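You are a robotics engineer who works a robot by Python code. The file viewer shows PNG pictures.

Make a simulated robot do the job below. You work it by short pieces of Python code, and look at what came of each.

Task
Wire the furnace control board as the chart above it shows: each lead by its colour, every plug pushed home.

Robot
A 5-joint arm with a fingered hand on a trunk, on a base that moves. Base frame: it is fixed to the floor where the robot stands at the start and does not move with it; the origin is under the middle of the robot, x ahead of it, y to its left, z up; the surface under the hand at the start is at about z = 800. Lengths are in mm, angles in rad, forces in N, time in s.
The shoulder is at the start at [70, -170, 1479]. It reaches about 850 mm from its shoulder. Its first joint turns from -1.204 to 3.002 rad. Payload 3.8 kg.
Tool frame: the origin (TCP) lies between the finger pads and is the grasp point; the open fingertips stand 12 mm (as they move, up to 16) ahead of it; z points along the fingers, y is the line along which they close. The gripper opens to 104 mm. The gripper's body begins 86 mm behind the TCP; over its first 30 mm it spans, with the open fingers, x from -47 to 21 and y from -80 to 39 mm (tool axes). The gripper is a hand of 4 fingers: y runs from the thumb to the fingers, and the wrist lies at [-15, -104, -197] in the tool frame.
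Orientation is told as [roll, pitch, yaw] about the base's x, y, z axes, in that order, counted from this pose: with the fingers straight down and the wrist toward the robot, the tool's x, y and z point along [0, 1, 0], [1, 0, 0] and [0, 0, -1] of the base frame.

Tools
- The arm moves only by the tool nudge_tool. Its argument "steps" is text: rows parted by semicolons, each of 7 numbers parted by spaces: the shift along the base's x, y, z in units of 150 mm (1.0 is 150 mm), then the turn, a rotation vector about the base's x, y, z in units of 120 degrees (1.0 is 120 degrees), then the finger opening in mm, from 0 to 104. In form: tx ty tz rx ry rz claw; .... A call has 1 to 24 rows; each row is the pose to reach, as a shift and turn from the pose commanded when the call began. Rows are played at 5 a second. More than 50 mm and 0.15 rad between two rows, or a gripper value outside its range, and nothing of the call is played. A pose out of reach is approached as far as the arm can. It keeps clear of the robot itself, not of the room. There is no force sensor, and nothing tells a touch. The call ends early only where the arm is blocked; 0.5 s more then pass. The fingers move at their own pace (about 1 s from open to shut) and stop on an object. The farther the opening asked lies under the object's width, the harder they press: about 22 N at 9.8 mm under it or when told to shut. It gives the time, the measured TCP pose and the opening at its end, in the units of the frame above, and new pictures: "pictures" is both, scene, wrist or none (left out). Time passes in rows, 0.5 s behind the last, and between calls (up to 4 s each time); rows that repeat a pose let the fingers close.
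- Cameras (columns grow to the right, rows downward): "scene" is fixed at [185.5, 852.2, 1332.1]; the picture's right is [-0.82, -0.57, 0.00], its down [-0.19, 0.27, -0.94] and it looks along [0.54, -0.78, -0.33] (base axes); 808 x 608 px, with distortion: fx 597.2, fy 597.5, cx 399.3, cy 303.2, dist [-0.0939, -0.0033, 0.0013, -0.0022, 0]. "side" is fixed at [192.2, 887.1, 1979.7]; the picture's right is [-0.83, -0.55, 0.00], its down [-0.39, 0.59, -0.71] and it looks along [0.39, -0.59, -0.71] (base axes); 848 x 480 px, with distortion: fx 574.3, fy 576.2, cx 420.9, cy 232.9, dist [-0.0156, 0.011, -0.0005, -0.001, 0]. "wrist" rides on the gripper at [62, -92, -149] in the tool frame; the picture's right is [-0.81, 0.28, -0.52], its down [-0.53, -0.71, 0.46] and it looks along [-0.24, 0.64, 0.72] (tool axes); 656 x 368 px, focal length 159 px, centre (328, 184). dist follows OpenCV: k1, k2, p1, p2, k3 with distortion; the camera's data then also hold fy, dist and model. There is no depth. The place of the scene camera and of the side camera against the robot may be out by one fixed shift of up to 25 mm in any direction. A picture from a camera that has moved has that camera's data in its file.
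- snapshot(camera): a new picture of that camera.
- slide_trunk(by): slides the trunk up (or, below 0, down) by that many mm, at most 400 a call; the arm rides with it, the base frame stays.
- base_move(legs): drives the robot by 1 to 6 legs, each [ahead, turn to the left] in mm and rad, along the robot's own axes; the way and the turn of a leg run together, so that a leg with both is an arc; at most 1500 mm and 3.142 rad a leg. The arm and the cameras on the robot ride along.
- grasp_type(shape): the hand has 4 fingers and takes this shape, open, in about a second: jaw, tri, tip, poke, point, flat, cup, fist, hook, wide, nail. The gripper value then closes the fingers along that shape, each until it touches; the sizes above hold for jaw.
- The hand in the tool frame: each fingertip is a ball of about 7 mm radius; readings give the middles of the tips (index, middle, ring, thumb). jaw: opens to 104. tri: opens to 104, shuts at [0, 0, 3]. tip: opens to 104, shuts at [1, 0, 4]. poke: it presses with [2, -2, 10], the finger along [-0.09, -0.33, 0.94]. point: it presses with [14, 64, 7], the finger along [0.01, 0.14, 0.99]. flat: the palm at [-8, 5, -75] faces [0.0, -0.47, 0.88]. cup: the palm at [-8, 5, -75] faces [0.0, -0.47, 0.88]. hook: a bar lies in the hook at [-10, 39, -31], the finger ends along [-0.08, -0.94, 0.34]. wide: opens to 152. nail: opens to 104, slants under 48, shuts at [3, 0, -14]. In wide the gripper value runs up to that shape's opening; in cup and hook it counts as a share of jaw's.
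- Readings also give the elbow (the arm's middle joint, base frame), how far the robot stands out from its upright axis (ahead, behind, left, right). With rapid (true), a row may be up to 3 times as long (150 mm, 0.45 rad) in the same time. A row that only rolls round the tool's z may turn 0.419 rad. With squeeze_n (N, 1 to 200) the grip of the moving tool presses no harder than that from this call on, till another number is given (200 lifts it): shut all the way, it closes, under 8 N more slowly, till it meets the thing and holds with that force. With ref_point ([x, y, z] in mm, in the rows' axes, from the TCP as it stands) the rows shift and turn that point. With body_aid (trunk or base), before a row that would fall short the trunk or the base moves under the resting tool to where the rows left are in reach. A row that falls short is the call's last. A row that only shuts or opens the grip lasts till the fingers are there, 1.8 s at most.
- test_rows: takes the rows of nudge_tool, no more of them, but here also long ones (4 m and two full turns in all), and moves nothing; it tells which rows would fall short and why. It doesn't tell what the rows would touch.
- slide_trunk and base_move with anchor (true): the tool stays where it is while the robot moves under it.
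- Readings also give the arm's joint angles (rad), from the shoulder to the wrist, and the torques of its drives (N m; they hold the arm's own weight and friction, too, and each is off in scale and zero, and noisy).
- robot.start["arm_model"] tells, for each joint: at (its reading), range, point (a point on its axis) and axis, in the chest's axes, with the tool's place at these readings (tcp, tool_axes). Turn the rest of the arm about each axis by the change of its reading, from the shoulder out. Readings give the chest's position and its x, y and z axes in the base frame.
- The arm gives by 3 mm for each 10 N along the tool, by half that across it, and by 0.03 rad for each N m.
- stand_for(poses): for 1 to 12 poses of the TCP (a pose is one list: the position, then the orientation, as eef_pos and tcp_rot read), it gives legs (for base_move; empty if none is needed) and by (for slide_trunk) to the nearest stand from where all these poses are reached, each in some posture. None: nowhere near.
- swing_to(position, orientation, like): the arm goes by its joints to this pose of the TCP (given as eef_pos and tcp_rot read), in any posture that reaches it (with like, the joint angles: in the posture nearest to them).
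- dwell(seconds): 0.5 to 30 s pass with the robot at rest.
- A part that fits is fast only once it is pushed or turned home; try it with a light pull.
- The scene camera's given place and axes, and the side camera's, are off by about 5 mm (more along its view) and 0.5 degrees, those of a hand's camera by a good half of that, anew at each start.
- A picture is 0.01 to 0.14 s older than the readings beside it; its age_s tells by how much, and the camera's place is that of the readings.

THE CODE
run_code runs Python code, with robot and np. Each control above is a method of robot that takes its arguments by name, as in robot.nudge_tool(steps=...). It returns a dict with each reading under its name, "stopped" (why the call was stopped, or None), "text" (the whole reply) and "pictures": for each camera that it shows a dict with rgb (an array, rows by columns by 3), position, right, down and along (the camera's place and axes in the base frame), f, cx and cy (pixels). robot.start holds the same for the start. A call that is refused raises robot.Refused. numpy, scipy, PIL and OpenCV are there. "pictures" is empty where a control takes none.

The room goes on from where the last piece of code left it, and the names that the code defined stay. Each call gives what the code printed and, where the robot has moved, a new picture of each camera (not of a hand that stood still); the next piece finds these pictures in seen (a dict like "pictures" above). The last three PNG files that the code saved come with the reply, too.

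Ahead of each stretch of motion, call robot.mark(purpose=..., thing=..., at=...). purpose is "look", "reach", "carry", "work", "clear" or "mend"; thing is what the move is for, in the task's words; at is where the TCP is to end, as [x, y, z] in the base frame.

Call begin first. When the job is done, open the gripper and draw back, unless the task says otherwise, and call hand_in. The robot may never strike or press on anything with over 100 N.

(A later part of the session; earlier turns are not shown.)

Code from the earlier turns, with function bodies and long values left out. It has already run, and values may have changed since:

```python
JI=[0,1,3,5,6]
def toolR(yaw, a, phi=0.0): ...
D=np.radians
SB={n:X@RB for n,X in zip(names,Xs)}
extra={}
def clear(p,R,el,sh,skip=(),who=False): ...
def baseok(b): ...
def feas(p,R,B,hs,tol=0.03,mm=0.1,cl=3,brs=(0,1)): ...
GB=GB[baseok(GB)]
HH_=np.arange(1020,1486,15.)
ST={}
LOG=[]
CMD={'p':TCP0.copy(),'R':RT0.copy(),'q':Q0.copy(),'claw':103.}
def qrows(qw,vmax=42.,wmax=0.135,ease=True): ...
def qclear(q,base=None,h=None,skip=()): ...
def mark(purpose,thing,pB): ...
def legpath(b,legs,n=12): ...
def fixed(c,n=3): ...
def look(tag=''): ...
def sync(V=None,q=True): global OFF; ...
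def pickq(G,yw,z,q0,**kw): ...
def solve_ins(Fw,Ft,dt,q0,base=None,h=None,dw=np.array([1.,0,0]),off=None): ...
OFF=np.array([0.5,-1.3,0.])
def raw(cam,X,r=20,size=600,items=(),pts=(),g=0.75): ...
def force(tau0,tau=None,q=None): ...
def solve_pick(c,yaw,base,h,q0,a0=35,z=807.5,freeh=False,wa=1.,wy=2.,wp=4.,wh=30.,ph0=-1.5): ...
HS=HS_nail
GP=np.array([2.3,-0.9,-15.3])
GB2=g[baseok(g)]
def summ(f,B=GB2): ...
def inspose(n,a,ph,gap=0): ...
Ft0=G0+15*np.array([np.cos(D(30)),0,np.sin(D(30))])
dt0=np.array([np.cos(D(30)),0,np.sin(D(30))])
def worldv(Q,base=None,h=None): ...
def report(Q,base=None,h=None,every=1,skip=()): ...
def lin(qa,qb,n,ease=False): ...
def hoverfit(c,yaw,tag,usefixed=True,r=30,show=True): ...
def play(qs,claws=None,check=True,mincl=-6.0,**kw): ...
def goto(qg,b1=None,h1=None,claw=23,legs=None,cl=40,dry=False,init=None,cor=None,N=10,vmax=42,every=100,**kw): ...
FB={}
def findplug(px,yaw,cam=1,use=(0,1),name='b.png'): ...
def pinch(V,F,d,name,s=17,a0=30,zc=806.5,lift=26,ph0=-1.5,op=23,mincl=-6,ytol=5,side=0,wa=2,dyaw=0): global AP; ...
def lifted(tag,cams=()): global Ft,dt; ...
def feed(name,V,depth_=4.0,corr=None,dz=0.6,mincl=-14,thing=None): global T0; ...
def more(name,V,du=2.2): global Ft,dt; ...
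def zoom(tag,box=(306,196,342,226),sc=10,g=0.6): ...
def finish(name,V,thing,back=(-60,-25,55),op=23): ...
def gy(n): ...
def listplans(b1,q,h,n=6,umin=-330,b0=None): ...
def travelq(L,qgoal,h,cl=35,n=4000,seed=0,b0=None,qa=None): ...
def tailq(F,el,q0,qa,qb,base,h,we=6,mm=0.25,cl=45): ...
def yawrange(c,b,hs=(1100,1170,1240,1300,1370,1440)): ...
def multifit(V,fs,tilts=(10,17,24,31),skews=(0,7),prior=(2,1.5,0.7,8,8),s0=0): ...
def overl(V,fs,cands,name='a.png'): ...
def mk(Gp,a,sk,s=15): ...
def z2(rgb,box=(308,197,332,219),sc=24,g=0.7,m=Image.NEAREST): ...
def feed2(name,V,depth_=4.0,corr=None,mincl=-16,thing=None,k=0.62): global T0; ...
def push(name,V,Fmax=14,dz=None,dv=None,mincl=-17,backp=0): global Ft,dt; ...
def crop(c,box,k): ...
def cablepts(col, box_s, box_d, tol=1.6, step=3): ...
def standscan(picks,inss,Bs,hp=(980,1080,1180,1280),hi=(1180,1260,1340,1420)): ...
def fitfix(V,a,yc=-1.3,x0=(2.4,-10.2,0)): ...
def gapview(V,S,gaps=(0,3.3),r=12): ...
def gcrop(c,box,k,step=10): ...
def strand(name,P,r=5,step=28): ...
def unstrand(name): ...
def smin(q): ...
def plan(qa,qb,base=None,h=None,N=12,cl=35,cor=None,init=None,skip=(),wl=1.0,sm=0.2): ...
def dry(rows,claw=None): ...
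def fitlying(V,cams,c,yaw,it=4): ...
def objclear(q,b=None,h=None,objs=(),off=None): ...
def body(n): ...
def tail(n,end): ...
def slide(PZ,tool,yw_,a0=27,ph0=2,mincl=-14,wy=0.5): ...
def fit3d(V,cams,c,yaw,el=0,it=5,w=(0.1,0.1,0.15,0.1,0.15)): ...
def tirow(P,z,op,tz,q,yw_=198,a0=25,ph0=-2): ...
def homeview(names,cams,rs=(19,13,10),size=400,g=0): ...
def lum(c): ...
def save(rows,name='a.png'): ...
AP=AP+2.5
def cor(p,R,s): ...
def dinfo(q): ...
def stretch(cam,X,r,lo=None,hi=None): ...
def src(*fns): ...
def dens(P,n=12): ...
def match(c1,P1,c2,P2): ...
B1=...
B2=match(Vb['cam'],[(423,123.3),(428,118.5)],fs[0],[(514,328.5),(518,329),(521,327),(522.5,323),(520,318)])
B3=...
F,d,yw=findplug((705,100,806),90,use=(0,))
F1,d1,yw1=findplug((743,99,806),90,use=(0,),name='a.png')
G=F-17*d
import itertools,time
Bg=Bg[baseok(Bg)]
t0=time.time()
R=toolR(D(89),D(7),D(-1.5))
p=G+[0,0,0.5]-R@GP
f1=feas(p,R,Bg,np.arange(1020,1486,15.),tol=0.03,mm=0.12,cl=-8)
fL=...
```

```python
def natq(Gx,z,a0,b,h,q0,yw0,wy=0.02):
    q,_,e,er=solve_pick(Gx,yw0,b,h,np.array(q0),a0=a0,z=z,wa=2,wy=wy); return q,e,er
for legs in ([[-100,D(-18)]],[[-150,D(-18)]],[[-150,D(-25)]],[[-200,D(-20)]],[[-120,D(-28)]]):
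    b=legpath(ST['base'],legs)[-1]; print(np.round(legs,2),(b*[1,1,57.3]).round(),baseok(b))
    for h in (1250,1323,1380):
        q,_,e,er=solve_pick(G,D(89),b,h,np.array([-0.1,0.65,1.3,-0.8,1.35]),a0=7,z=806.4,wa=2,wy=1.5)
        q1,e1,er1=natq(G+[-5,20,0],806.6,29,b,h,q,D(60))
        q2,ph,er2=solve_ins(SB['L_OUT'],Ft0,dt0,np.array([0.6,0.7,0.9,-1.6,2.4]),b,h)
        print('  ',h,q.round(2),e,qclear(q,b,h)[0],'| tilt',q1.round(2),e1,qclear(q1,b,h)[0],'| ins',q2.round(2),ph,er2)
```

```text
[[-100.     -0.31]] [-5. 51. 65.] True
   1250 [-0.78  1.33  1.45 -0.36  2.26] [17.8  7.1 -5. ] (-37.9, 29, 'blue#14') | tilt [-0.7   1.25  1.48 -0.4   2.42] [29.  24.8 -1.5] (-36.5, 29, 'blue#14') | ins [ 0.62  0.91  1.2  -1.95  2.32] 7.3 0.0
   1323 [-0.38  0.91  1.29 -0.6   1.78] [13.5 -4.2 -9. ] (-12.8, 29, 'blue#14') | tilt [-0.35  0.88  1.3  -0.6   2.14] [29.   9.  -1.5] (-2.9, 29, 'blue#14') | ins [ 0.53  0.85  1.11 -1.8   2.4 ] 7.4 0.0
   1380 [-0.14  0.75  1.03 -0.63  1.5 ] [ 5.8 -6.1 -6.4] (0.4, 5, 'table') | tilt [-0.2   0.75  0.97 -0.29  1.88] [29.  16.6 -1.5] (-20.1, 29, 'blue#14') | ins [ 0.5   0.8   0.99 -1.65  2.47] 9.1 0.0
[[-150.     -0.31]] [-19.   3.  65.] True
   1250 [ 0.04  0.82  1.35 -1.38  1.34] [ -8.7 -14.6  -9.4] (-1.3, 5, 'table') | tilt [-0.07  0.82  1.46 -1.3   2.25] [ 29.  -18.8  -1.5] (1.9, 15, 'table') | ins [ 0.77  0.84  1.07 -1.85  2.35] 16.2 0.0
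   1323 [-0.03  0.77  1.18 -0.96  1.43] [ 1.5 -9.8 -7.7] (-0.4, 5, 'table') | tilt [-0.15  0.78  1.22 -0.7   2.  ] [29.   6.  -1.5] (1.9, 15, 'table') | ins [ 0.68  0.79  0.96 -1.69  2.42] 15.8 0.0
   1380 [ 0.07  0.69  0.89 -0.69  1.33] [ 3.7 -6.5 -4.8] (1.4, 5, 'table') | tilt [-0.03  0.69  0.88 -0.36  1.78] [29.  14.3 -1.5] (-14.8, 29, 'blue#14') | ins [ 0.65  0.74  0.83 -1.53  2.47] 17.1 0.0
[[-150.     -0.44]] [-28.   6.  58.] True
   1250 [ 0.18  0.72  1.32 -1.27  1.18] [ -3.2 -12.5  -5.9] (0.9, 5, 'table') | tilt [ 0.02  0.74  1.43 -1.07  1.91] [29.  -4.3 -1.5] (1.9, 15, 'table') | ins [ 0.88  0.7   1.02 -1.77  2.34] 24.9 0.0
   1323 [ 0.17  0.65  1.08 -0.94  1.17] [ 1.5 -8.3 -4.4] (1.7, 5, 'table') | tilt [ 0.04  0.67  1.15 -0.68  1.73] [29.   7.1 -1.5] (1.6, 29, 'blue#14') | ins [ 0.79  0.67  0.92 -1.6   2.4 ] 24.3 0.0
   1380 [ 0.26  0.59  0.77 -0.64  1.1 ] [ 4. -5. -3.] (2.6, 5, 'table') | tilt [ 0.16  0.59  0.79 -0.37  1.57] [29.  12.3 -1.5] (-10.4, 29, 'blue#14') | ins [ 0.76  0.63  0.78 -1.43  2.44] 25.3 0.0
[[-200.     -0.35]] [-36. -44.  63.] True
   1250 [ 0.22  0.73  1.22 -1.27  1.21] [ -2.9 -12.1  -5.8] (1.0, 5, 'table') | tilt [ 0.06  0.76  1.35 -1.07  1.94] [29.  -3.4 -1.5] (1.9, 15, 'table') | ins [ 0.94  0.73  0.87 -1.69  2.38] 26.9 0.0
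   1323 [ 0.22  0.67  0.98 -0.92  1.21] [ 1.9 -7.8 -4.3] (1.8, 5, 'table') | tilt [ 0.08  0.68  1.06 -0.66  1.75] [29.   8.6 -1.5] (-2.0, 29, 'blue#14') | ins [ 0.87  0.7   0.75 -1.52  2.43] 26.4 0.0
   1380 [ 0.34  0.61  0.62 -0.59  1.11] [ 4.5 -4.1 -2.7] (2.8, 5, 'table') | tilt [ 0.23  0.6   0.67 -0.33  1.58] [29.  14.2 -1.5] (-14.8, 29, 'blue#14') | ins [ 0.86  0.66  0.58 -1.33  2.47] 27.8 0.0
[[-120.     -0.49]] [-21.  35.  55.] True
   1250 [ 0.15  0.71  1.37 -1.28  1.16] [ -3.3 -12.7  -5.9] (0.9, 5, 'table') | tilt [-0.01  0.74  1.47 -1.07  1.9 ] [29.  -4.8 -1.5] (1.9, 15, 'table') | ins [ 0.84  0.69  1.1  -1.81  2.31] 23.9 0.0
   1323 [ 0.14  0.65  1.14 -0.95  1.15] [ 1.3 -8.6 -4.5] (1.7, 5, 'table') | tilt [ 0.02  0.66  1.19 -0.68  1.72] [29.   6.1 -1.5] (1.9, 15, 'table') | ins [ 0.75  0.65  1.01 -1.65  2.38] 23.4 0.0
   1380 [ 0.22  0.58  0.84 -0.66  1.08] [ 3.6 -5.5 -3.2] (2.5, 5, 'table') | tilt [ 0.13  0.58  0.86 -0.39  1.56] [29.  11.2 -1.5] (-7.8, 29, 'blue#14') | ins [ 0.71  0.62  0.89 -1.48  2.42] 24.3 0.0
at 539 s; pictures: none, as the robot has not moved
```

```python
for legs in ([[-60,D(-25)]],[[-100,D(-25)]],[[-100,D(-32)]],[[0,D(-35)]],[[-60,D(-35)]]):
    b=legpath(ST['base'],legs)[-1]; print(np.round(legs,2),(b*[1,1,57.3]).round(),baseok(b))
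    for h in (1390,1415,1440):
        q,_,e,er=solve_pick(G,D(90),b,h,np.array([-0.1,0.65,1.0,-0.6,1.2]),a0=6,z=806.4,wa=1,wy=1.5,ph0=-2.3)
        q1,e1,er1=natq(G+[-8,45,0],806.6,29,b,h,q,D(60))
        q2,ph,er2=solve_ins(SB['L_OUT'],Ft0,dt0,np.array([0.6,0.7,0.9,-1.6,2.4]),b,h)
        print('  ',h,q.round(2),e,qclear(q,b,h)[0],'| tilt',q1.round(2),e1,qclear(q1,b,h)[0],'| ins',q2.round(2),ph,er2)
```

```text
[[-60.    -0.44]] [ 2. 90. 58.] True
   1390 [-0.    0.67  0.99 -0.71  1.14] [-4.1 -2.9 -3.8] (2.2, 5, 'table') | tilt [-0.08  0.65  0.97 -0.33  1.7 ] [29.  14.3 -1.5] (1.9, 15, 'table') | ins [ 0.49  0.73  1.09 -1.63  2.44] 12.7 0.0
   1415 [ 0.05  0.64  0.82 -0.56  1.12] [-1.5 -2.5 -3.4] (2.5, 5, 'table') | tilt [ 0.01  0.61  0.77 -0.2   1.62] [29.  15.3 -1.5] (1.6, 29, 'blue#14') | ins [ 0.48  0.71  1.02 -1.55  2.46] 13.7 0.0
   1440 [ 0.15  0.6   0.59 -0.38  1.07] [ 0.6 -2.  -3. ] (2.7, 5, 'table') | tilt [ 0.15  0.56  0.49 -0.02  1.53] [29.  15.5 -1.5] (1.2, 29, 'blue#14') | ins [ 0.48  0.69  0.95 -1.47  2.48] 15.0 0.0
[[-100.     -0.44]] [-11.  53.  58.] True
   1390 [ 0.13  0.63  0.87 -0.68  1.07] [-2.  -2.6 -3.3] (2.5, 5, 'table') | tilt [ 0.06  0.6   0.87 -0.34  1.61] [29.  14.  -1.5] (1.9, 15, 'table') | ins [ 0.6   0.68  0.96 -1.54  2.44] 18.4 0.0
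   1415 [ 0.2   0.6   0.68 -0.51  1.04] [ 0.3 -2.  -3. ] (2.7, 5, 'table') | tilt [ 0.15  0.56  0.65 -0.19  1.53] [29.  15.1 -1.5] (1.9, 15, 'table') | ins [ 0.6   0.66  0.89 -1.46  2.46] 19.4 0.0
   1440 [ 0.38  0.56  0.27 -0.23  0.95] [ 2.4 -1.4 -2.7] (2.9, 5, 'table') | tilt [ 0.41  0.52  0.19 -0.02  1.38] [25.2 13.9 -0.2] (3.5, 5, 'table') | ins [ 0.6   0.65  0.81 -1.37  2.48] 20.5 0.0
[[-100.     -0.56]] [-17.  55.  51.] True
   1390 [ 0.28  0.54  0.78 -0.61  0.89] [ 0.7 -1.9 -2.8] (2.8, 5, 'table') | tilt [ 0.22  0.5   0.78 -0.34  1.42] [29.  12.7 -1.5] (1.9, 15, 'table') | ins [ 0.71  0.57  0.91 -1.46  2.4 ] 26.2 0.0
   1415 [ 0.37  0.51  0.54 -0.43  0.86] [ 2.4 -1.3 -2.6] (2.9, 5, 'table') | tilt [ 0.33  0.47  0.52 -0.17  1.35] [29.  13.6 -1.5] (1.9, 15, 'table') | ins [ 0.7   0.55  0.83 -1.37  2.42] 27.0 0.0
   1440 [0.49 0.47 0.19 0.01 0.03] [-22.5  38.3  -5.5] (1.4, 29, 'blue#14') | tilt [ 0.52  0.44  0.19 -0.18  1.58] [30.9 -3.1 10.5] (2.9, 10, 'table') | ins [ 0.71  0.54  0.74 -1.28  2.43] 28.0 0.0
[[ 0.   -0.61]] [ 22. 146.  48.] True
   1390 [ 0.03  0.6   1.06 -0.7   0.97] [-3.4 -2.9 -3.3] (2.6, 5, 'table') | tilt [-0.04  0.58  1.05 -0.38  1.56] [29.  10.5 -1.5] (1.9, 15, 'table') | ins [ 0.47  0.63  1.24 -1.64  2.38] 17.0 0.0
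   1415 [ 0.08  0.57  0.91 -0.57  0.95] [-1.6 -2.5 -3.1] (2.7, 5, 'table') | tilt [ 0.02  0.54  0.88 -0.26  1.5 ] [29.  11.5 -1.5] (1.9, 15, 'table') | ins [ 0.45  0.62  1.19 -1.57  2.4 ] 17.9 0.0
   1440 [ 0.16  0.54  0.7  -0.41  0.91] [-0.  -2.1 -2.9] (2.8, 5, 'table') | tilt [ 0.12  0.5   0.65 -0.11  1.43] [29.  12.  -1.5] (1.9, 15, 'table') | ins [ 0.45  0.6   1.12 -1.48  2.42] 19.0 0.0
[[-60.    -0.61]] [-3. 93. 48.] True
   1390 [ 0.21  0.54  0.89 -0.65  0.88] [-0.5 -2.2 -2.9] (2.8, 5, 'table') | tilt [ 0.14  0.5   0.9  -0.38  1.43] [29.  11.3 -1.5] (1.9, 15, 'table') | ins [ 0.63  0.56  1.04 -1.52  2.38] 24.4 0.0
   1415 [ 0.28  0.51  0.7  -0.5   0.85] [ 1.1 -1.8 -2.7] (2.9, 5, 'table') | tilt [ 0.23  0.47  0.69 -0.23  1.37] [29.  12.2 -1.5] (1.9, 15, 'table') | ins [ 0.62  0.55  0.98 -1.44  2.4 ] 25.1 0.0
   1440 [ 0.43  0.48  0.33 -0.25  0.78] [ 2.5 -1.3 -2.6] (2.9, 5, 'table') | tilt [0.46 0.43 0.18 0.05 1.26] [28.6 12.3 -1.4] (2.1, 15, 'table') | ins [ 0.62  0.53  0.9  -1.36  2.41] 26.0 0.0
at 539 s; pictures: none, as the robot has not moved
```

```python
for bb in ((45,-180,65),(45,-180,72),(55,-210,65),(55,-210,72),(40,-140,65)):
    b=np.array([bb[0],bb[1],D(bb[2])]); print(bb,baseok(b),[(n,solve_ins(SB[n],Ft0,dt0,np.array([0.6,0.6,1.0,-1.6,2.4]),b,1300 if SB[n][2]>900 else 1200)[1:]) for n in ('C_BLOWER','B_COIL','C_LIMIT','D_FEED','L_IN')])
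    for h in (1260,1323,1370):
        q,_,e,er=solve_pick(G,D(90),b,h,np.array([0.15,0.65,1.0,-0.9,1.3]),a0=4,z=806.4,wa=1,wy=1.5,ph0=-2.3)
        q1,e1,er1=natq(G+[-20,65,0],806.6,29,b,h,q,D(60))
        q2,ph,er2=solve_ins(SB['L_OUT'],Ft0,dt0,np.array([0.6,0.7,0.9,-1.6,2.4]),b,h)
        print('  ',h,q.round(2),e,qclear(q,b,h)[0],'| tilt',q1.round(2),e1,qclear(q1,b,h,skip=('table',))[0],'| ins',q2.round(2),ph,er2)
```

```text
(45, -180, 65) True [('C_BLOWER', (30.0, 0.0)), ('B_COIL', (0.9, 10.43)), ('C_LIMIT', (20.1, 0.0)), ('D_FEED', (25.3, 0.0)), ('L_IN', (44.1, 0.0))]
   1260 [ 0.24  0.56  1.36 -1.2   1.13] [ 6.3  1.  -2. ] (-7.1, 29, 'blue#14') | tilt [ 0.22  0.49  1.35 -0.9   1.41] [29.  27.1 -1.5] (-5.4, 29, 'blue#14') | ins [ 0.91  0.55  1.03 -1.75  2.62] 36.7 0.0
   1323 [ 0.23  0.52  1.15 -0.92  1.14] [10.1  3.1 -1.5] (-18.8, 29, 'blue#14') | tilt [ 0.25  0.44  1.08 -0.64  1.33] [29.  30.9 -1.5] (-15.1, 29, 'blue#14') | ins [ 0.84  0.52  0.94 -1.61  2.66] 36.4 0.0
   1370 [ 0.28  0.48  0.92 -0.68  1.11] [12.7  4.9 -1.2] (-25.2, 29, 'blue#14') | tilt [ 0.34  0.4   0.8  -0.41  1.26] [29.  33.1 -1.5] (-20.5, 29, 'blue#14') | ins [ 0.81  0.5   0.84 -1.47  2.69] 36.9 0.0
(45, -180, 72) True [('C_BLOWER', (21.6, 0.0)), ('B_COIL', (-11.0, 20.48)), ('C_LIMIT', (10.6, 0.0)), ('D_FEED', (16.2, 0.0)), ('L_IN', (37.3, 0.0))]
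   1260 [ 0.18  0.67  1.36 -1.34  1.22] [-1.7 -1.7 -3. ] (2.8, 5, 'table') | tilt [ 0.09  0.64  1.41 -0.96  1.67] [29.  22.8 -1.5] (5.4, 29, 'blue#14') | ins [ 0.87  0.68  1.02 -1.83  2.6 ] 29.2 0.0
   1323 [ 0.14  0.63  1.18 -1.03  1.28] [ 4.7  0.3 -2.2] (-2.1, 29, 'blue#14') | tilt [ 0.12  0.57  1.15 -0.67  1.55] [29.  29.  -1.5] (-10.4, 29, 'blue#14') | ins [ 0.8   0.65  0.92 -1.68  2.65] 28.6 0.0
   1370 [ 0.17  0.58  0.97 -0.78  1.27] [ 8.7  2.6 -1.4] (-14.7, 29, 'blue#14') | tilt [ 0.2   0.52  0.89 -0.44  1.45] [29.  32.3 -1.5] (-18.6, 29, 'blue#14') | ins [ 0.77  0.62  0.82 -1.55  2.69] 29.2 0.0
(55, -210, 65) False [('C_BLOWER', (33.7, 0.0)), ('B_COIL', (5.6, 12.42)), ('C_LIMIT', (23.9, 0.0)), ('D_FEED', (29.1, 0.0)), ('L_IN', (47.8, 0.0))]
   1260 [ 0.28  0.52  1.34 -1.15  1.12] [ 9.8  2.8 -1.6] (-17.9, 29, 'blue#14') | tilt [ 0.28  0.44  1.29 -0.88  1.32] [29.  30.5 -1.5] (-14.1, 29, 'blue#14') | ins [ 0.94  0.5   1.   -1.71  2.66] 40.4 0.0
   1323 [ 0.28  0.48  1.11 -0.88  1.11] [13.   4.9 -1.2] (-25.9, 28, 'blue#10') | tilt [ 0.32  0.4   1.02 -0.62  1.25] [29.  33.7 -1.5] (-22.0, 29, 'blue#14') | ins [ 0.87  0.48  0.91 -1.56  2.7 ] 40.1 0.0
   1370 [ 0.33  0.44  0.87 -0.64  1.09] [15.1  6.5 -1. ] (-32.9, 28, 'blue#10') | tilt [ 0.41  0.36  0.71 -0.38  1.19] [29.  35.6 -1.5] (-26.5, 29, 'blue#14') | ins [ 0.84  0.46  0.81 -1.42  2.73] 40.6 0.0
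(55, -210, 72) False [('C_BLOWER', (25.5, 0.0)), ('B_COIL', (-5.8, 23.56)), ('C_LIMIT', (14.6, 0.0)), ('D_FEED', (20.3, 0.0)), ('L_IN', (41.1, 0.0))]
   1260 [ 0.21  0.64  1.35 -1.28  1.23] [ 3.  -0.4 -2.4] (1.5, 32, 'blue#14') | tilt [ 0.15  0.59  1.36 -0.93  1.57] [29.  26.6 -1.5] (-4.3, 29, 'blue#14') | ins [ 0.9   0.64  1.   -1.79  2.65] 33.0 0.0
   1323 [ 0.18  0.59  1.16 -0.98  1.26] [ 8.1  2.1 -1.6] (-13.0, 29, 'blue#14') | tilt [ 0.19  0.53  1.1  -0.65  1.47] [29.  31.8 -1.5] (-17.2, 29, 'blue#14') | ins [ 0.83  0.61  0.9  -1.64  2.69] 32.5 0.0
   1370 [ 0.22  0.55  0.94 -0.73  1.24] [11.4  4.5 -1. ] (-22.0, 29, 'blue#14') | tilt [ 0.28  0.48  0.82 -0.42  1.37] [29.  34.6 -1.5] (-24.1, 29, 'blue#14') | ins [ 0.8   0.59  0.79 -1.5   2.72] 33.1 0.0
(40, -140, 65) True [('C_BLOWER', (24.8, 0.0)), ('B_COIL', (-5.8, 11.03)), ('C_LIMIT', (14.7, 0.0)), ('D_FEED', (19.8, 0.0)), ('L_IN', (39.0, 0.0))]
   1260 [ 0.18  0.62  1.41 -1.27  1.14] [ 1.4 -0.9 -2.6] (2.9, 5, 'table') | tilt [ 0.12  0.56  1.44 -0.94  1.54] [29.  23.1 -1.5] (4.7, 29, 'blue#14') | ins [ 0.86  0.6   1.11 -1.83  2.57] 31.6 0.0
   1323 [ 0.16  0.57  1.22 -0.99  1.17] [ 6.5  1.1 -2. ] (-7.7, 29, 'blue#14') | tilt [ 0.15  0.5   1.18 -0.67  1.44] [29.  27.9 -1.5] (-7.6, 29, 'blue#14') | ins [ 0.78  0.58  1.02 -1.69  2.62] 31.2 0.0
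   1370 [ 0.19  0.53  1.01 -0.75  1.16] [ 9.7  3.  -1.5] (-17.5, 29, 'blue#14') | tilt [ 0.22  0.46  0.93 -0.46  1.35] [29.  30.5 -1.5] (-14.2, 29, 'blue#14') | ins [ 0.74  0.55  0.93 -1.56  2.65] 31.7 0.0
at 539 s; pictures: none, as the robot has not moved
```

```python
b1=np.array([42,-180,D(72)])
LL=listplans(b1,CMD['q'],ST['h'],n=8)
print(ST['base'],ST['p'],qclear(CMD['q']))
```

```text
0 [[-250.0, 0.41], [-80.24, -0.61]] 740 umin 17.0 clear (17.2, 0, 'upper') at [ 781.  -59. 1061.]
1 [[-300.0, 0.38], [-29.33, -0.58]] 758 umin 16.0 clear (17.2, 0, 'upper') at [ 781.  -59. 1061.]
2 [[-328.81, 0.37], [0.0, -0.56]] 775 umin 15.0 clear (17.2, 0, 'upper') at [ 781.  -59. 1061.]
3 [[-328.81, 0.37], [0.0, -0.56]] 775 umin 15.0 clear (17.2, 0, 'upper') at [ 781.  -59. 1061.]
4 [[-350.0, 0.35], [21.58, -0.55]] 790 umin 15.0 clear (17.2, 0, 'upper') at [ 781.  -59. 1061.]
5 [[-400.0, 0.32], [72.49, -0.52]] 839 umin 13.0 clear (17.2, 0, 'upper') at [ 781.  -59. 1061.]
6 [[0.0, 0.17], [-326.97, 0.02], [0.0, -0.38]] 871 umin 22.0 clear (17.2, 0, 'upper') at [ 781.  -59. 1061.]
7 [[0.0, 0.26], [-327.31, -0.16], [0.0, -0.3]] 876 umin 22.0 clear (17.2, 0, 'upper') at [ 781.  -59. 1061.]
[ 21.968 146.356   1.449] [ 723.91   407.699 1060.9  ] ((48.7, 14, 'green#0'), 288)
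at 539 s; pictures: none, as the robot has not moved
```

```python
h1=1260
qp,_,e,er=solve_pick(G,D(91),b1,h1,np.array([0.15,0.65,1.3,-1.3,1.2]),a0=0,z=806.4,wa=1,wy=1.5,ph0=-2.3); print(qp.round(2),e,er,qclear(qp,b1,h1))
for tgt,yw_,a_ in (((690,100,1060),55,30),((670,110,1060),50,35),((700,90,1070),45,35)):
    qm,e,er=natq(np.array(tgt,float),tgt[2],a_,b1,ST['h'],CMD['q'],D(yw_)); print(tgt,qm.round(2),e,er,qclear(qm,b1,ST['h']),qclear(qm), worldv(qm[None])[0].round())
print(CMD['q'].round(2))
```

```text
[ 0.19  0.67  1.33 -1.34  1.17] [-3.6 -1.  -2.7] 0.0 ((3.0, 5, 'table'), 214)
(690, 100, 1060) [ 0.25  0.83  1.83 -1.92  2.06] [30.  -9.8 -1.5] 0.0 ((56.2, 10, 'blue#2'), 235) ((27.1, 30, 'shelf'), 235) [[ 609.  549. 1046.]]
(670, 110, 1060) [ 0.15  0.84  1.95 -1.84  2.12] [35.   1.2 -1.5] 0.0 ((66.9, 10, 'blue#2'), 231) ((62.8, 30, 'shelf'), 231) [[ 587.  557. 1046.]]
(700, 90, 1070) [ 0.21  0.87  1.86 -1.9   2.18] [35.  -3.2 -1.5] 0.0 ((58.4, 10, 'blue#2'), 240) ((28.5, 30, 'shelf'), 240) [[ 621.  542. 1056.]]
[-0.26  1.21  1.79 -1.87  2.87]
at 539 s; pictures: none, as the robot has not moved
```

```python
qm,e,er=natq(np.array([665,105,1070.]),1085,35,b1,ST['h'],CMD['q'],D(50)); print(qm.round(2),worldv(qm[None],b1,ST['h'])[0].round(),worldv(qm[None])[0].round())
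LL=listplans(b1,qm,ST['h'],n=2)
rows=goto(qm,h1=h1,legs=LL[0],dry=True,every=2,cl=45); dry(rows); print(qclear(qm,b1,h1))
```

```text
[ 0.2   0.85  1.99 -1.95  2.11] [[ 671.  109. 1071.]] [[ 584.  550. 1071.]]
0 [[-250.0, 0.41], [-80.24, -0.61]] 740 umin 17.0 clear (63.4, 5, 'shelf') at [ 584.  550. 1071.]
1 [[-300.0, 0.38], [-29.33, -0.58]] 758 umin 16.0 clear (63.4, 5, 'shelf') at [ 584.  550. 1071.]
0 [-0.2   1.17  1.82 -1.88  2.78] tcp [ 709.  424. 1059.] yaw 37 el 21 elbow [ 509.  160. 1188.] cl 51 self 281
2 [-0.01  1.03  1.91 -1.92  2.47] tcp [ 655.  483. 1061.] yaw 45 el 12 elbow [ 492.  188. 1150.] cl 58 self 258
4 [ 0.17  0.88  1.98 -1.94  2.18] tcp [ 597.  539. 1068.] yaw 57 el 6 elbow [ 467.  228. 1116.] cl 60 self 236
rows 6 min clear 50.7 self 231 marg 0.06
legs [[-250.0, 0.41], [-80.24, -0.61]] clear 63 tcp range [ 395.  109. 1071.] [ 671.  550. 1071.] end [  42. -180.   72.]
smin 0.40 every row is in reach
((40.7, 10, 'blue#4'), 231)
at 539 s; pictures: scene, wrist, side
```

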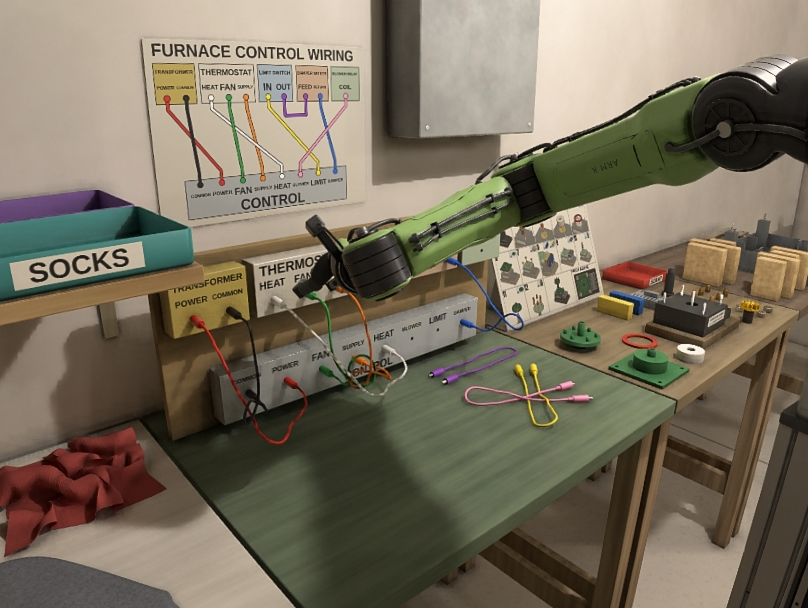

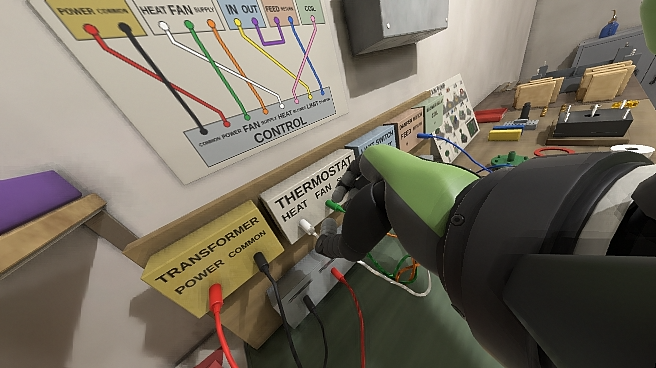

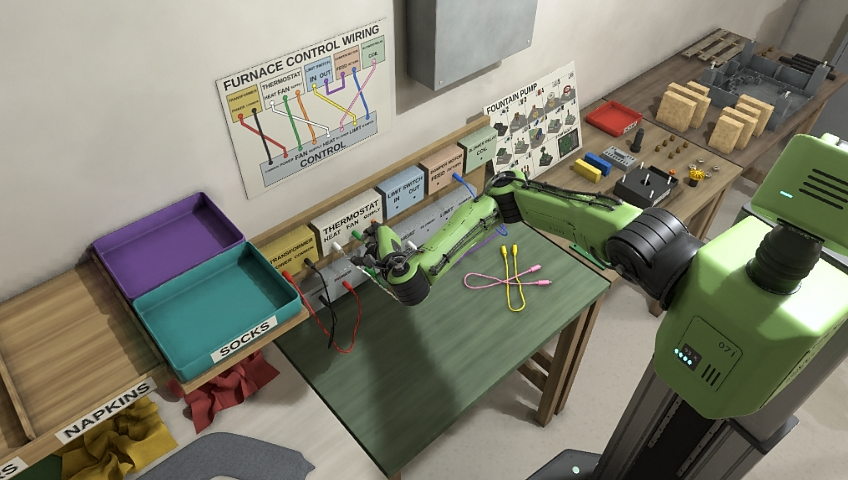

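```python
mark('reach','purple lead: first plug',G)
goto(qm,h1=h1,legs=LL[0],cl=45,claw=19)
V=look('stand purple'); sync(V); print(OFF.round(1))
b=ST['base']
for h in (ST['h'],):
    qp,e,er=pickq(G,D(91),806.4,qp,a0=0,wa=1,wy=1.5,ph0=-2.3); print(qp.round(2),e,er,qclear(qp))
```

```text
0 [-0.2   1.17  1.82 -1.88  2.78] tcp [ 709.  424. 1059.] yaw 37 el 21 elbow [ 509.  160. 1188.] cl 51 self 281
rows 6 min clear 50.7 self 231 marg 0.06
legs [[-250.0, 0.41], [-80.24, -0.61]] clear 63 tcp range [ 395.  109. 1071.] [ 671.  550. 1071.] end [  42. -180.   72.]
t 540.6 stop None | tcp [ 585.3  550.7 1069.9] meas-cmd [ 1.5 -0.  -1.1] [-0.009  0.004  0.   ] open 18.7 | base [ 22.2 146.6  83. ] h 1323.3 | q [ 0.211  0.848  1.97  -1.944  2.1  ] dq [ 0.007 -0.002 -0.017  0.005 -0.012]
t 544.4 stop None | tcp [ 674.2  104.4 1069.8] meas-cmd [ 3.3  0.8 -2.2] [-0.005  0.002 -0.   ] open 18.7 | base [  40.6 -182.    71.6] h 1324.1 | q [ 0.211  0.848  1.969 -1.941  2.105] dq [ 0.007 -0.002 -0.018  0.008 -0.007]
t 545.7 stop None | tcp [ 672.8  104.3 1005.5] meas-cmd [ 3.1  1.4 -3.5] [-0.004  0.003 -0.001] open 18.7 | base [  39.5 -182.8   71.7] h 1261.1 | q [ 0.209  0.848  1.969 -1.939  2.105] dq [ 0.005 -0.002 -0.018  0.01  -0.007]
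view 5 holes rms 0.03 dx [-0.181  0.822  1.184 -0.    -0.001  0.001] tcp [ 672.5  104.7 1006.5] vs reading [-0.3  0.4  1. ]
[-0.7  1.  -0.5]
[ 0.21  0.67  1.32 -1.32  1.16] [-3.  -0.8 -2.6] 0.0 ((3.5, 5, 'table'), 212)
at 546 s; pictures: scene, wrist, side
```

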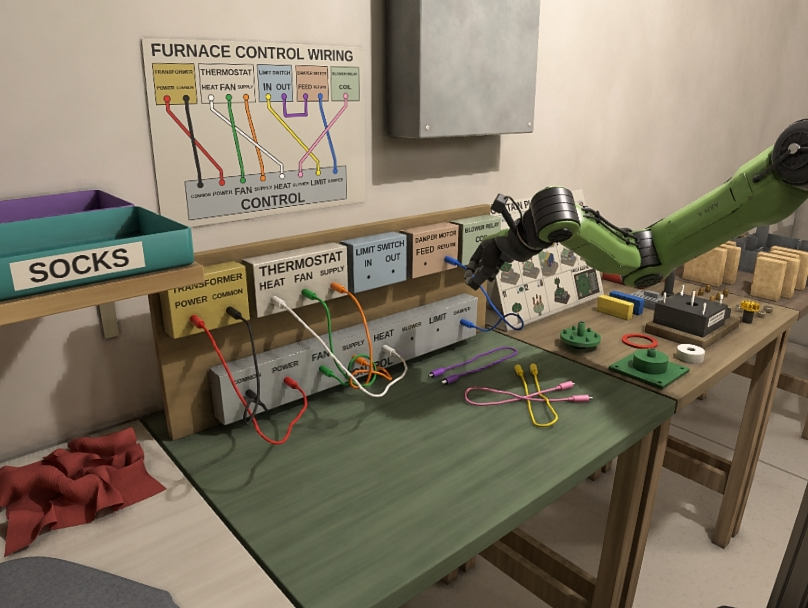

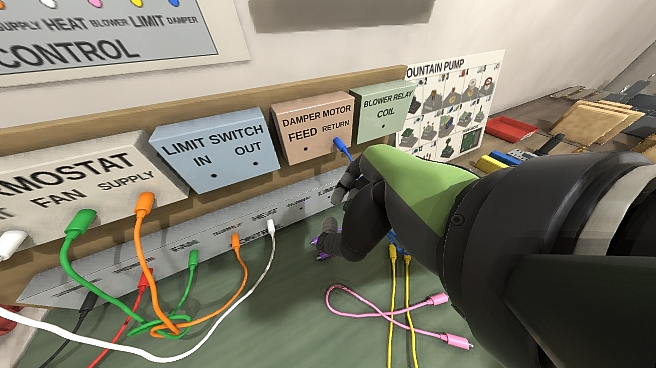

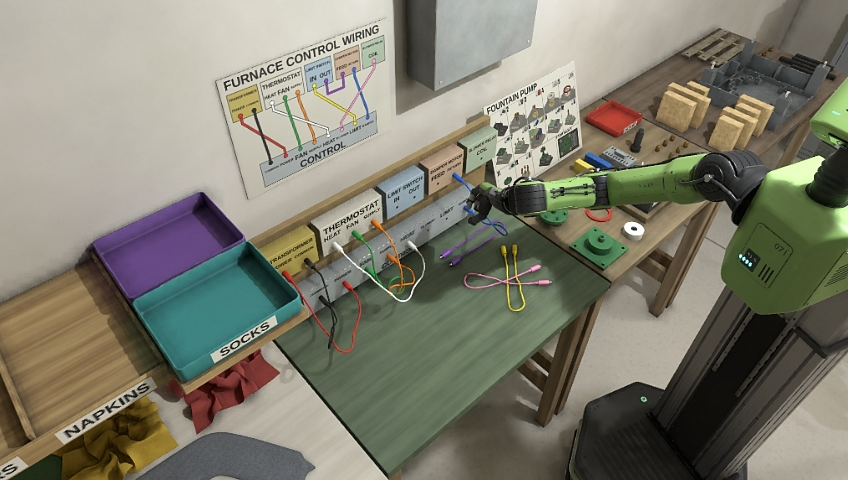

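```python
F1,d1,yw1=findplug((743,99,806),90); FB['purple1']=(F1,d1)
F,d,yw=findplug((705,100,806),90); FB['purple2']=(F,d); G=F-17*d
left=np.array([-d[1],d[0],0])
qp,e,er=pickq(G,yw,806.4,qp,a0=0,wa=1,wy=1.5,ph0=-2.3); print(qp.round(2),e,er,qclear(qp,skip=('table',)))
BLUE=('blue',np.vstack([[(765,25,1012)],B1[1:],B2,B3[:-1],[(765,-26,865)]]),2.5)
print(objclear(qp,objs=[body('purple1'),tail('purple1',(745,10,801.5)),BLUE],off=OFF))
qh,e,er=pickq(G+left*16+4*d,yw,806.4+42,qp,a0=0,wa=1,wy=0.5,ph0=-2.3); print(qh.round(2),e,er,qclear(qh))
def cor(p,R,s): return np.r_[np.maximum(p[:,1]-135,0)/5]
Q=plan(CMD['q'],qh,N=8,cl=22,cor=cor); rows=qrows(Q,vmax=36); report(rows,every=2); dry(rows)
```

```text
plug front [743.4 113.2 805.5] yaw 88.6
plug front [704.9 113.8 805.5] yaw 90.8
[ 0.21  0.67  1.32 -1.32  1.16] [-3.  -0.8 -2.6] 0.0 ((10.3, 32, 'blue#14'), 213)
[('purple1', -6.0, 0), ('purple1 cable', 6.2, 10), ('blue', 30.7, 27)]
[ 0.22  0.68  1.46 -1.53  1.23] [-2.5 -6.5 -2.6] 0.0 ((23.2, 27, 'blue#8'), 215)
0 [ 0.21  0.83  1.93 -1.9   2.03] tcp [674. 108. 993.] yaw 51 el 2 elbow [ 484. -175. 1043.] cl 31 self 231
2 [ 0.22  0.76  1.8  -1.79  1.78] tcp [675. 121. 944.] yaw 61 el -9 elbow [ 470. -164. 1028.] cl 23 self 226
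4 [ 0.23  0.71  1.65 -1.67  1.53] tcp [679. 121. 895.] yaw 71 el -19 elbow [ 460. -156. 1017.] cl 22 self 218
6 [ 0.22  0.69  1.5  -1.55  1.29] tcp [689. 102. 845.] yaw 80 el -30 elbow [ 454. -155. 1012.] cl 25 self 215
rows 8 min clear 21.6 self 215 marg 0.10
smin 0.43 every row is in reach
at 546 s; pictures: scene, wrist, side, b.png
```

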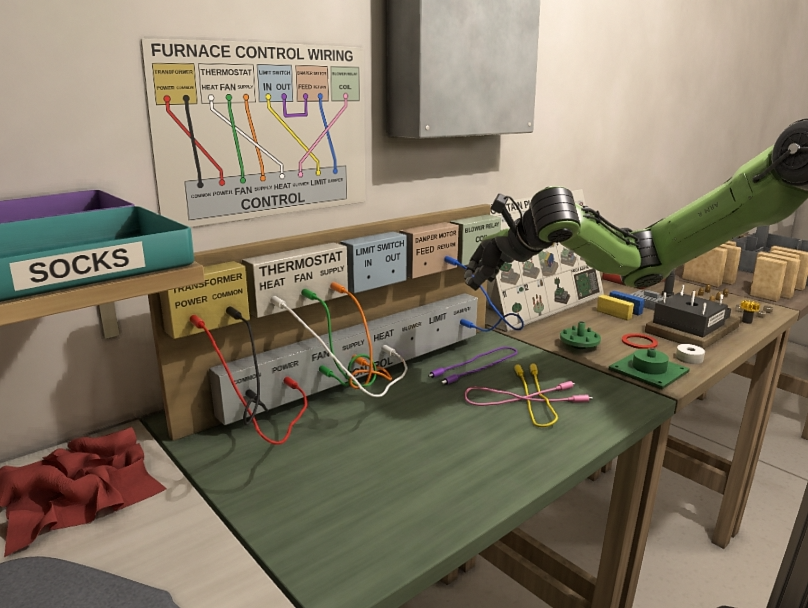

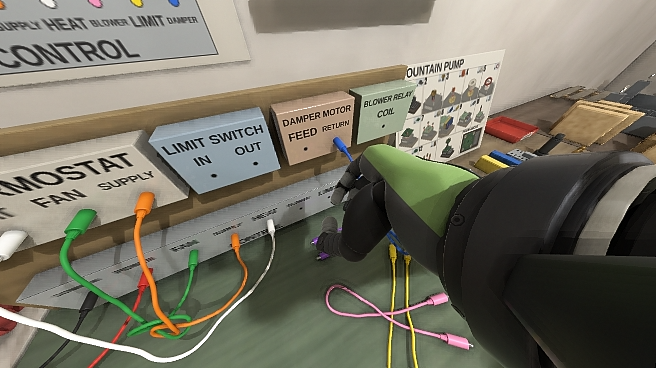

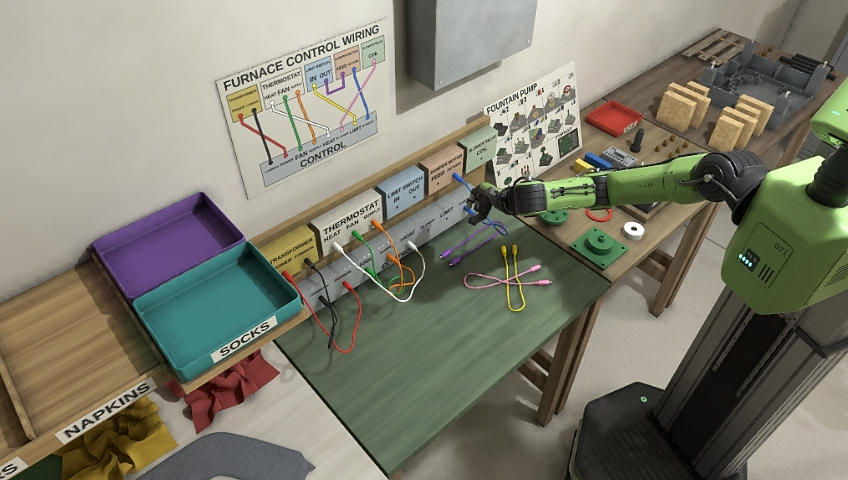

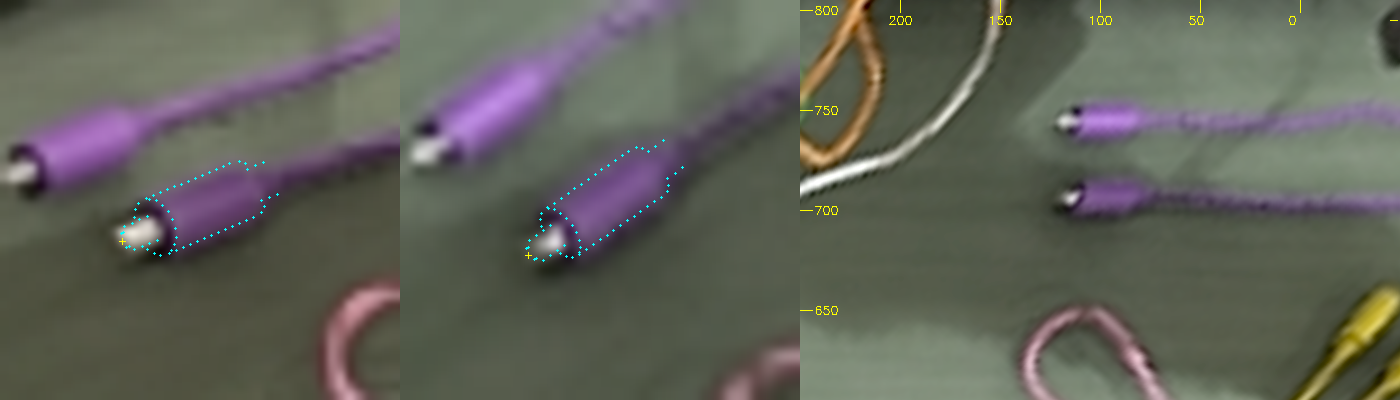

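```python
print(np.round(HS[:18],1).tolist())
def oc(p,R,objs):
    c_=p+HS[:,:3]@R.T; o=[]
    for nm,P,r in objs:
        PP=dens(P); dd=np.linalg.norm(c_[:,None]-PP,axis=-1)-HS[:,3:4]-r; i=np.argsort(dd.min(1))[:3]; o.append([(int(k),round(float(dd[k].min()),1)) for k in i])
    return o
for a in (-3,10,30):
    for ph in (-2.3,-5):
        R=toolR(yw,D(a),D(ph)); p=G+left*1.5+[0,0,0.7]-R@GP; print(a,ph,oc(p,R,[body('purple1')]))
print(ST['tips'])
```

```text
[[4.0, 33.0, -20.0, 8.0], [6.0, 38.0, -32.0, 8.0], [9.0, 42.0, -44.0, 9.0], [11.0, 39.0, -60.0, 9.0], [13.0, 35.0, -75.0, 11.0], [1.0, -37.0, -22.0, 8.5], [0.0, -38.0, -38.0, 9.0], [0.0, -38.0, -54.0, 10.0], [0.0, -30.0, -72.0, 15.0], [0.0, -28.0, -95.0, 14.0], [-10.0, 37.0, -30.0, 9.0], [-10.0, 24.0, -28.0, 8.0], [-10.0, 12.0, -27.0, 8.0], [-9.0, -4.0, -42.0, 7.0], [-29.0, 30.0, -40.0, 9.0], [-27.0, 8.0, -35.0, 8.0], [-25.0, -7.0, -50.0, 7.0], [-30.0, 33.0, -62.0, 9.0]]
-3 -2.3 [[(0, -5.4), (10, 2.8), (1, 4.6)]]
-3 -5 [[(0, -3.9), (10, 4.5), (1, 6.4)]]
10 -2.3 [[(0, -5.1), (10, 0.8), (1, 5.2)]]
10 -5 [[(0, -3.7), (10, 2.5), (11, 6.9)]]
30 -2.3 [[(0, -5.2), (10, -1.9), (11, 3.9)]]
30 -5 [[(0, -3.7), (10, -0.6), (11, 4.6)]]
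[[  2.8  16.9 -13.9]
 [ -8.3  -3.7 -47.4]
 [-25.7  -6.5 -55.3]
 [  2.6 -17.1 -15. ]]
at 546 s; pictures: none, as the robot has not moved
```

```python
play(rows)
V,F,d=hoverfit(F-13.75*d,yw,'hover purple2')
```

```text
t 547.9 stop None | tcp [691.6  97.2 830.9] meas-cmd [ 0.5  0.7 -2.9] [ 0.002  0.    -0.001] open 18.7 | base [  39.6 -182.9   71.7] h 1261.1 | q [ 0.222  0.681  1.456 -1.522  1.236] dq [-0.001 -0.001 -0.005  0.007  0.003]
view 3 holes rms 0.07 dx [-0.054  0.989 -1.001 -0.001  0.     0.001] tcp [690.   97.5 830.3] vs reading [-1.7  0.4 -0.6]
plug front [704.4 114.1 805.5] yaw 90.6 moved [-0.5  0.2 -0. ]
at 548 s; pictures: scene, wrist, side, a.png
```

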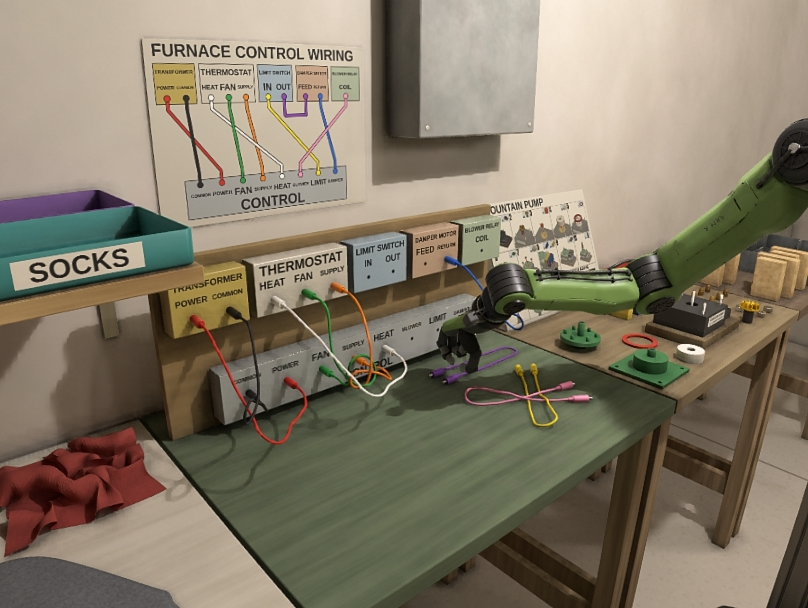

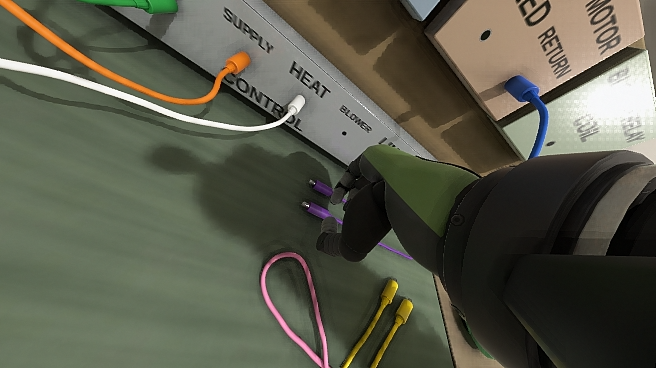

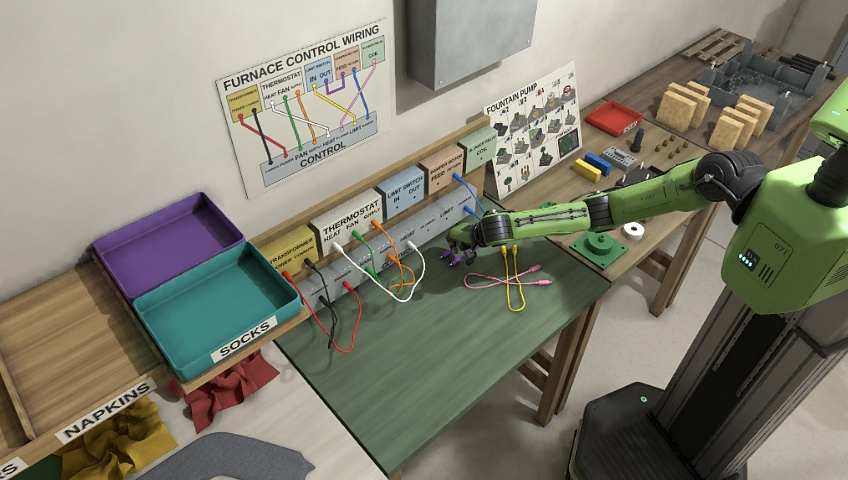

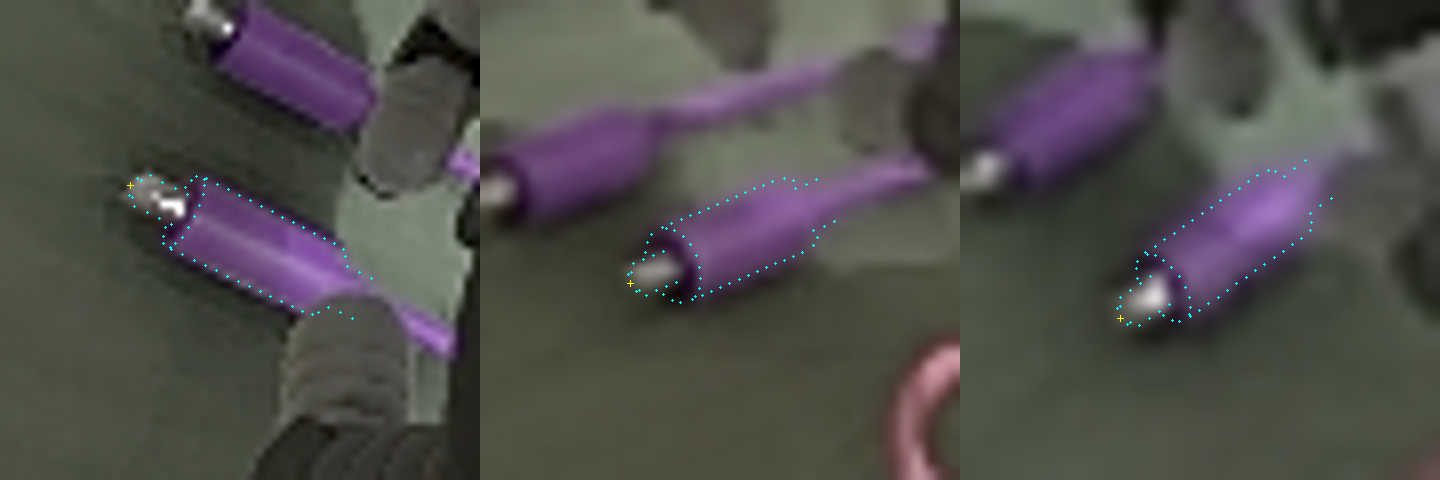

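```python
def pinch0(V,F,d,name,s=17,a0=0,zc=806.5,ph0=-2.3,op=19,mincl=-6,ytol=5,side=0,wa=1,dyaw=0,atol=8):
    sync(V); yw=np.arctan2(d[1],d[0])+D(dyaw); G=F-s*d+side*np.array([-d[1],d[0],0])
    qb,e,er=pickq(G,yw,zc,CMD['q'],a0=a0,ph0=ph0,wa=wa,wy=1.5); qm,*_=pickq(G,yw+D(e[1]),zc+17,qb,a0=e[0],ph0=ph0); print('pick',qb.round(2),e,er,qclear(qb)); assert er<0.3 and abs(e[1])<ytol and abs(e[0]-a0)<atol and e[0]<32.5 and abs(e[2]-ph0)<2.5
    mark('reach',name,G); r1=list(qrows([CMD['q'],qm],vmax=14,wmax=0.08,ease=False))
    play(r1+lin(qm,qb,3)+[qb],op if abs(CMD['claw']-op)>=3 else None,mincl=mincl); zt=(ST['p']+ST['tips'][[0,3]]@ST['R'].T)[:,2]+(V['tp']-V['p'])[2]; print('tips z',zt.round(1))
    assert zt.max()<811.5 and zt.mean()<810.3
    play([qb]*(4 if op>25 else 3 if op>20 else 2),0,squeeze_n=5,mincl=mincl); print('tips',ST['tips'][[0,3]].tolist())
    global AP; AP=e[0]; return G
Tb=np.array(LOG[-1]['joint torques'])[JI]
G=pinch0(V,F,d,'purple lead: first plug',s=17.5,side=1.2)
print(force(Tb))
V=lifted('pinched purple2',cams=(0,1))
```

```text
pick [ 0.21  0.67  1.32 -1.33  1.17] [-3.  -0.9 -2.6] 0.0 ((4.8, 5, 'table'), 213)
t 549.5 stop None | tcp [706.   93.  798.8] meas-cmd [-0.3 -0.8  5.6] [ 0.003 -0.008 -0.003] open 18.9 | base [  38.8 -181.8   71.7] h 1260.2 | q [ 0.202  0.674  1.344 -1.339  1.171] dq [-0.005  0.007  0.02  -0.013  0.005]
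tips z [812.7 812.1]
Traceback (most recent call last):
  File "code315", line 10, in <module>
    G=pinch0(V,F,d,'purple lead: first plug',s=17.5,side=1.2)
  File "code315", line 6, in pinch0
    assert zt.max()<811.5 and zt.mean()<810.3
           ^^^^^^^^^^^^^^^^^^^^^^^^^^^^^^^^^^
AssertionError
at 550 s; pictures: scene, wrist, side
```

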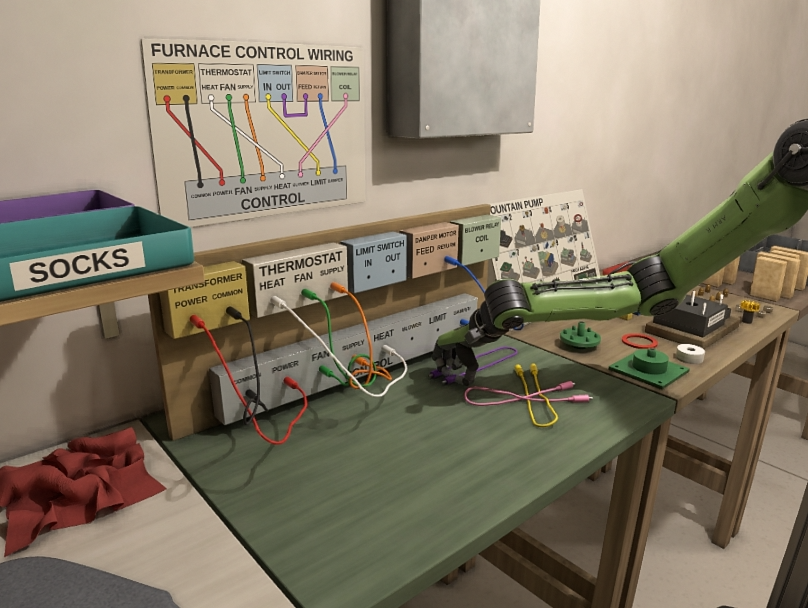

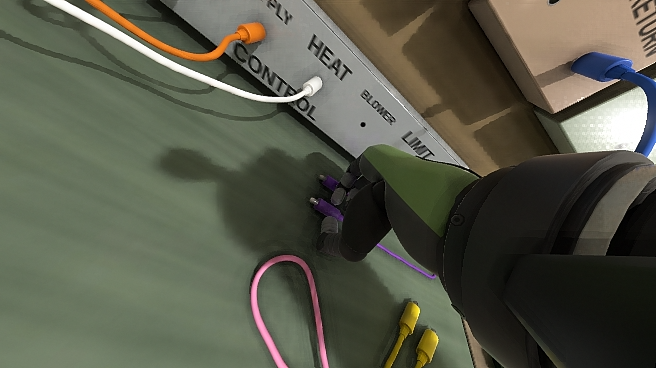

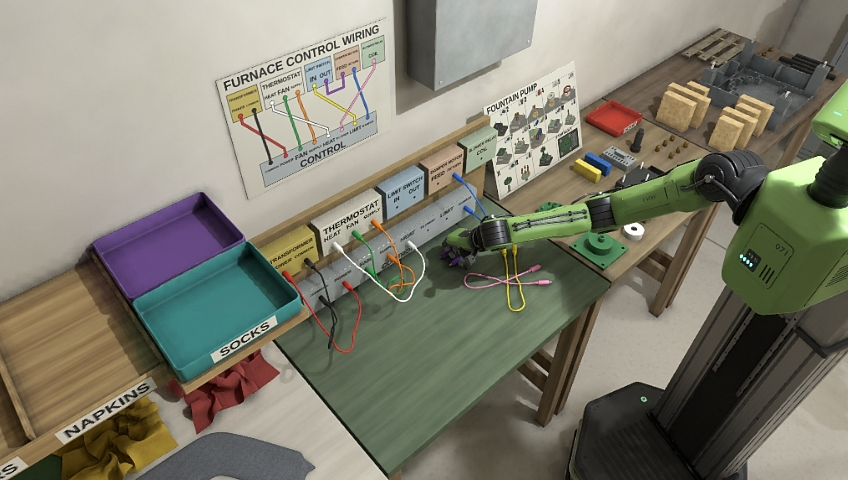

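```python
print('force',force(Tb),ST['tips'].tolist())
V2=look('stuck purple2'); fs=[fixed('scene',5),fixed('side',5)]
T=V2['tp']+ST['tips']@V2['tR'].T; print(T.round(1))
it=[FB['purple1'],(F,d)]
save([[raw(c,G+[10,0,5],r=r_,size=560,items=it,pts=list(T),g=0.55) for c,r_ in zip([V2['cam']]+fs,(36,28,22))],[raw(c,G+[10,0,5],r=r_,size=560,g=0.55) for c,r_ in zip([V2['cam']]+fs,(36,28,22))]])
```

```text
force [ 1.3 -1.1 -4.9] [[2.2, 15.3, -13.8], [-8.1, -3.6, -46.7], [-25.7, -6.5, -55.3], [2.6, -17.1, -15.0]]
view 1 holes rms 0.01 dx [ 0.145  0.718 -0.037  0.    -0.     0.001] tcp [703.5  94.2 798.2] vs reading [-2.5  1.2 -0.6]
[[718.   97.1 812.7]
 [697.3  88.4 845. ]
 [693.9  71.2 854.2]
 [685.6  97.6 812.1]]
at 550 s; pictures: a.png
```

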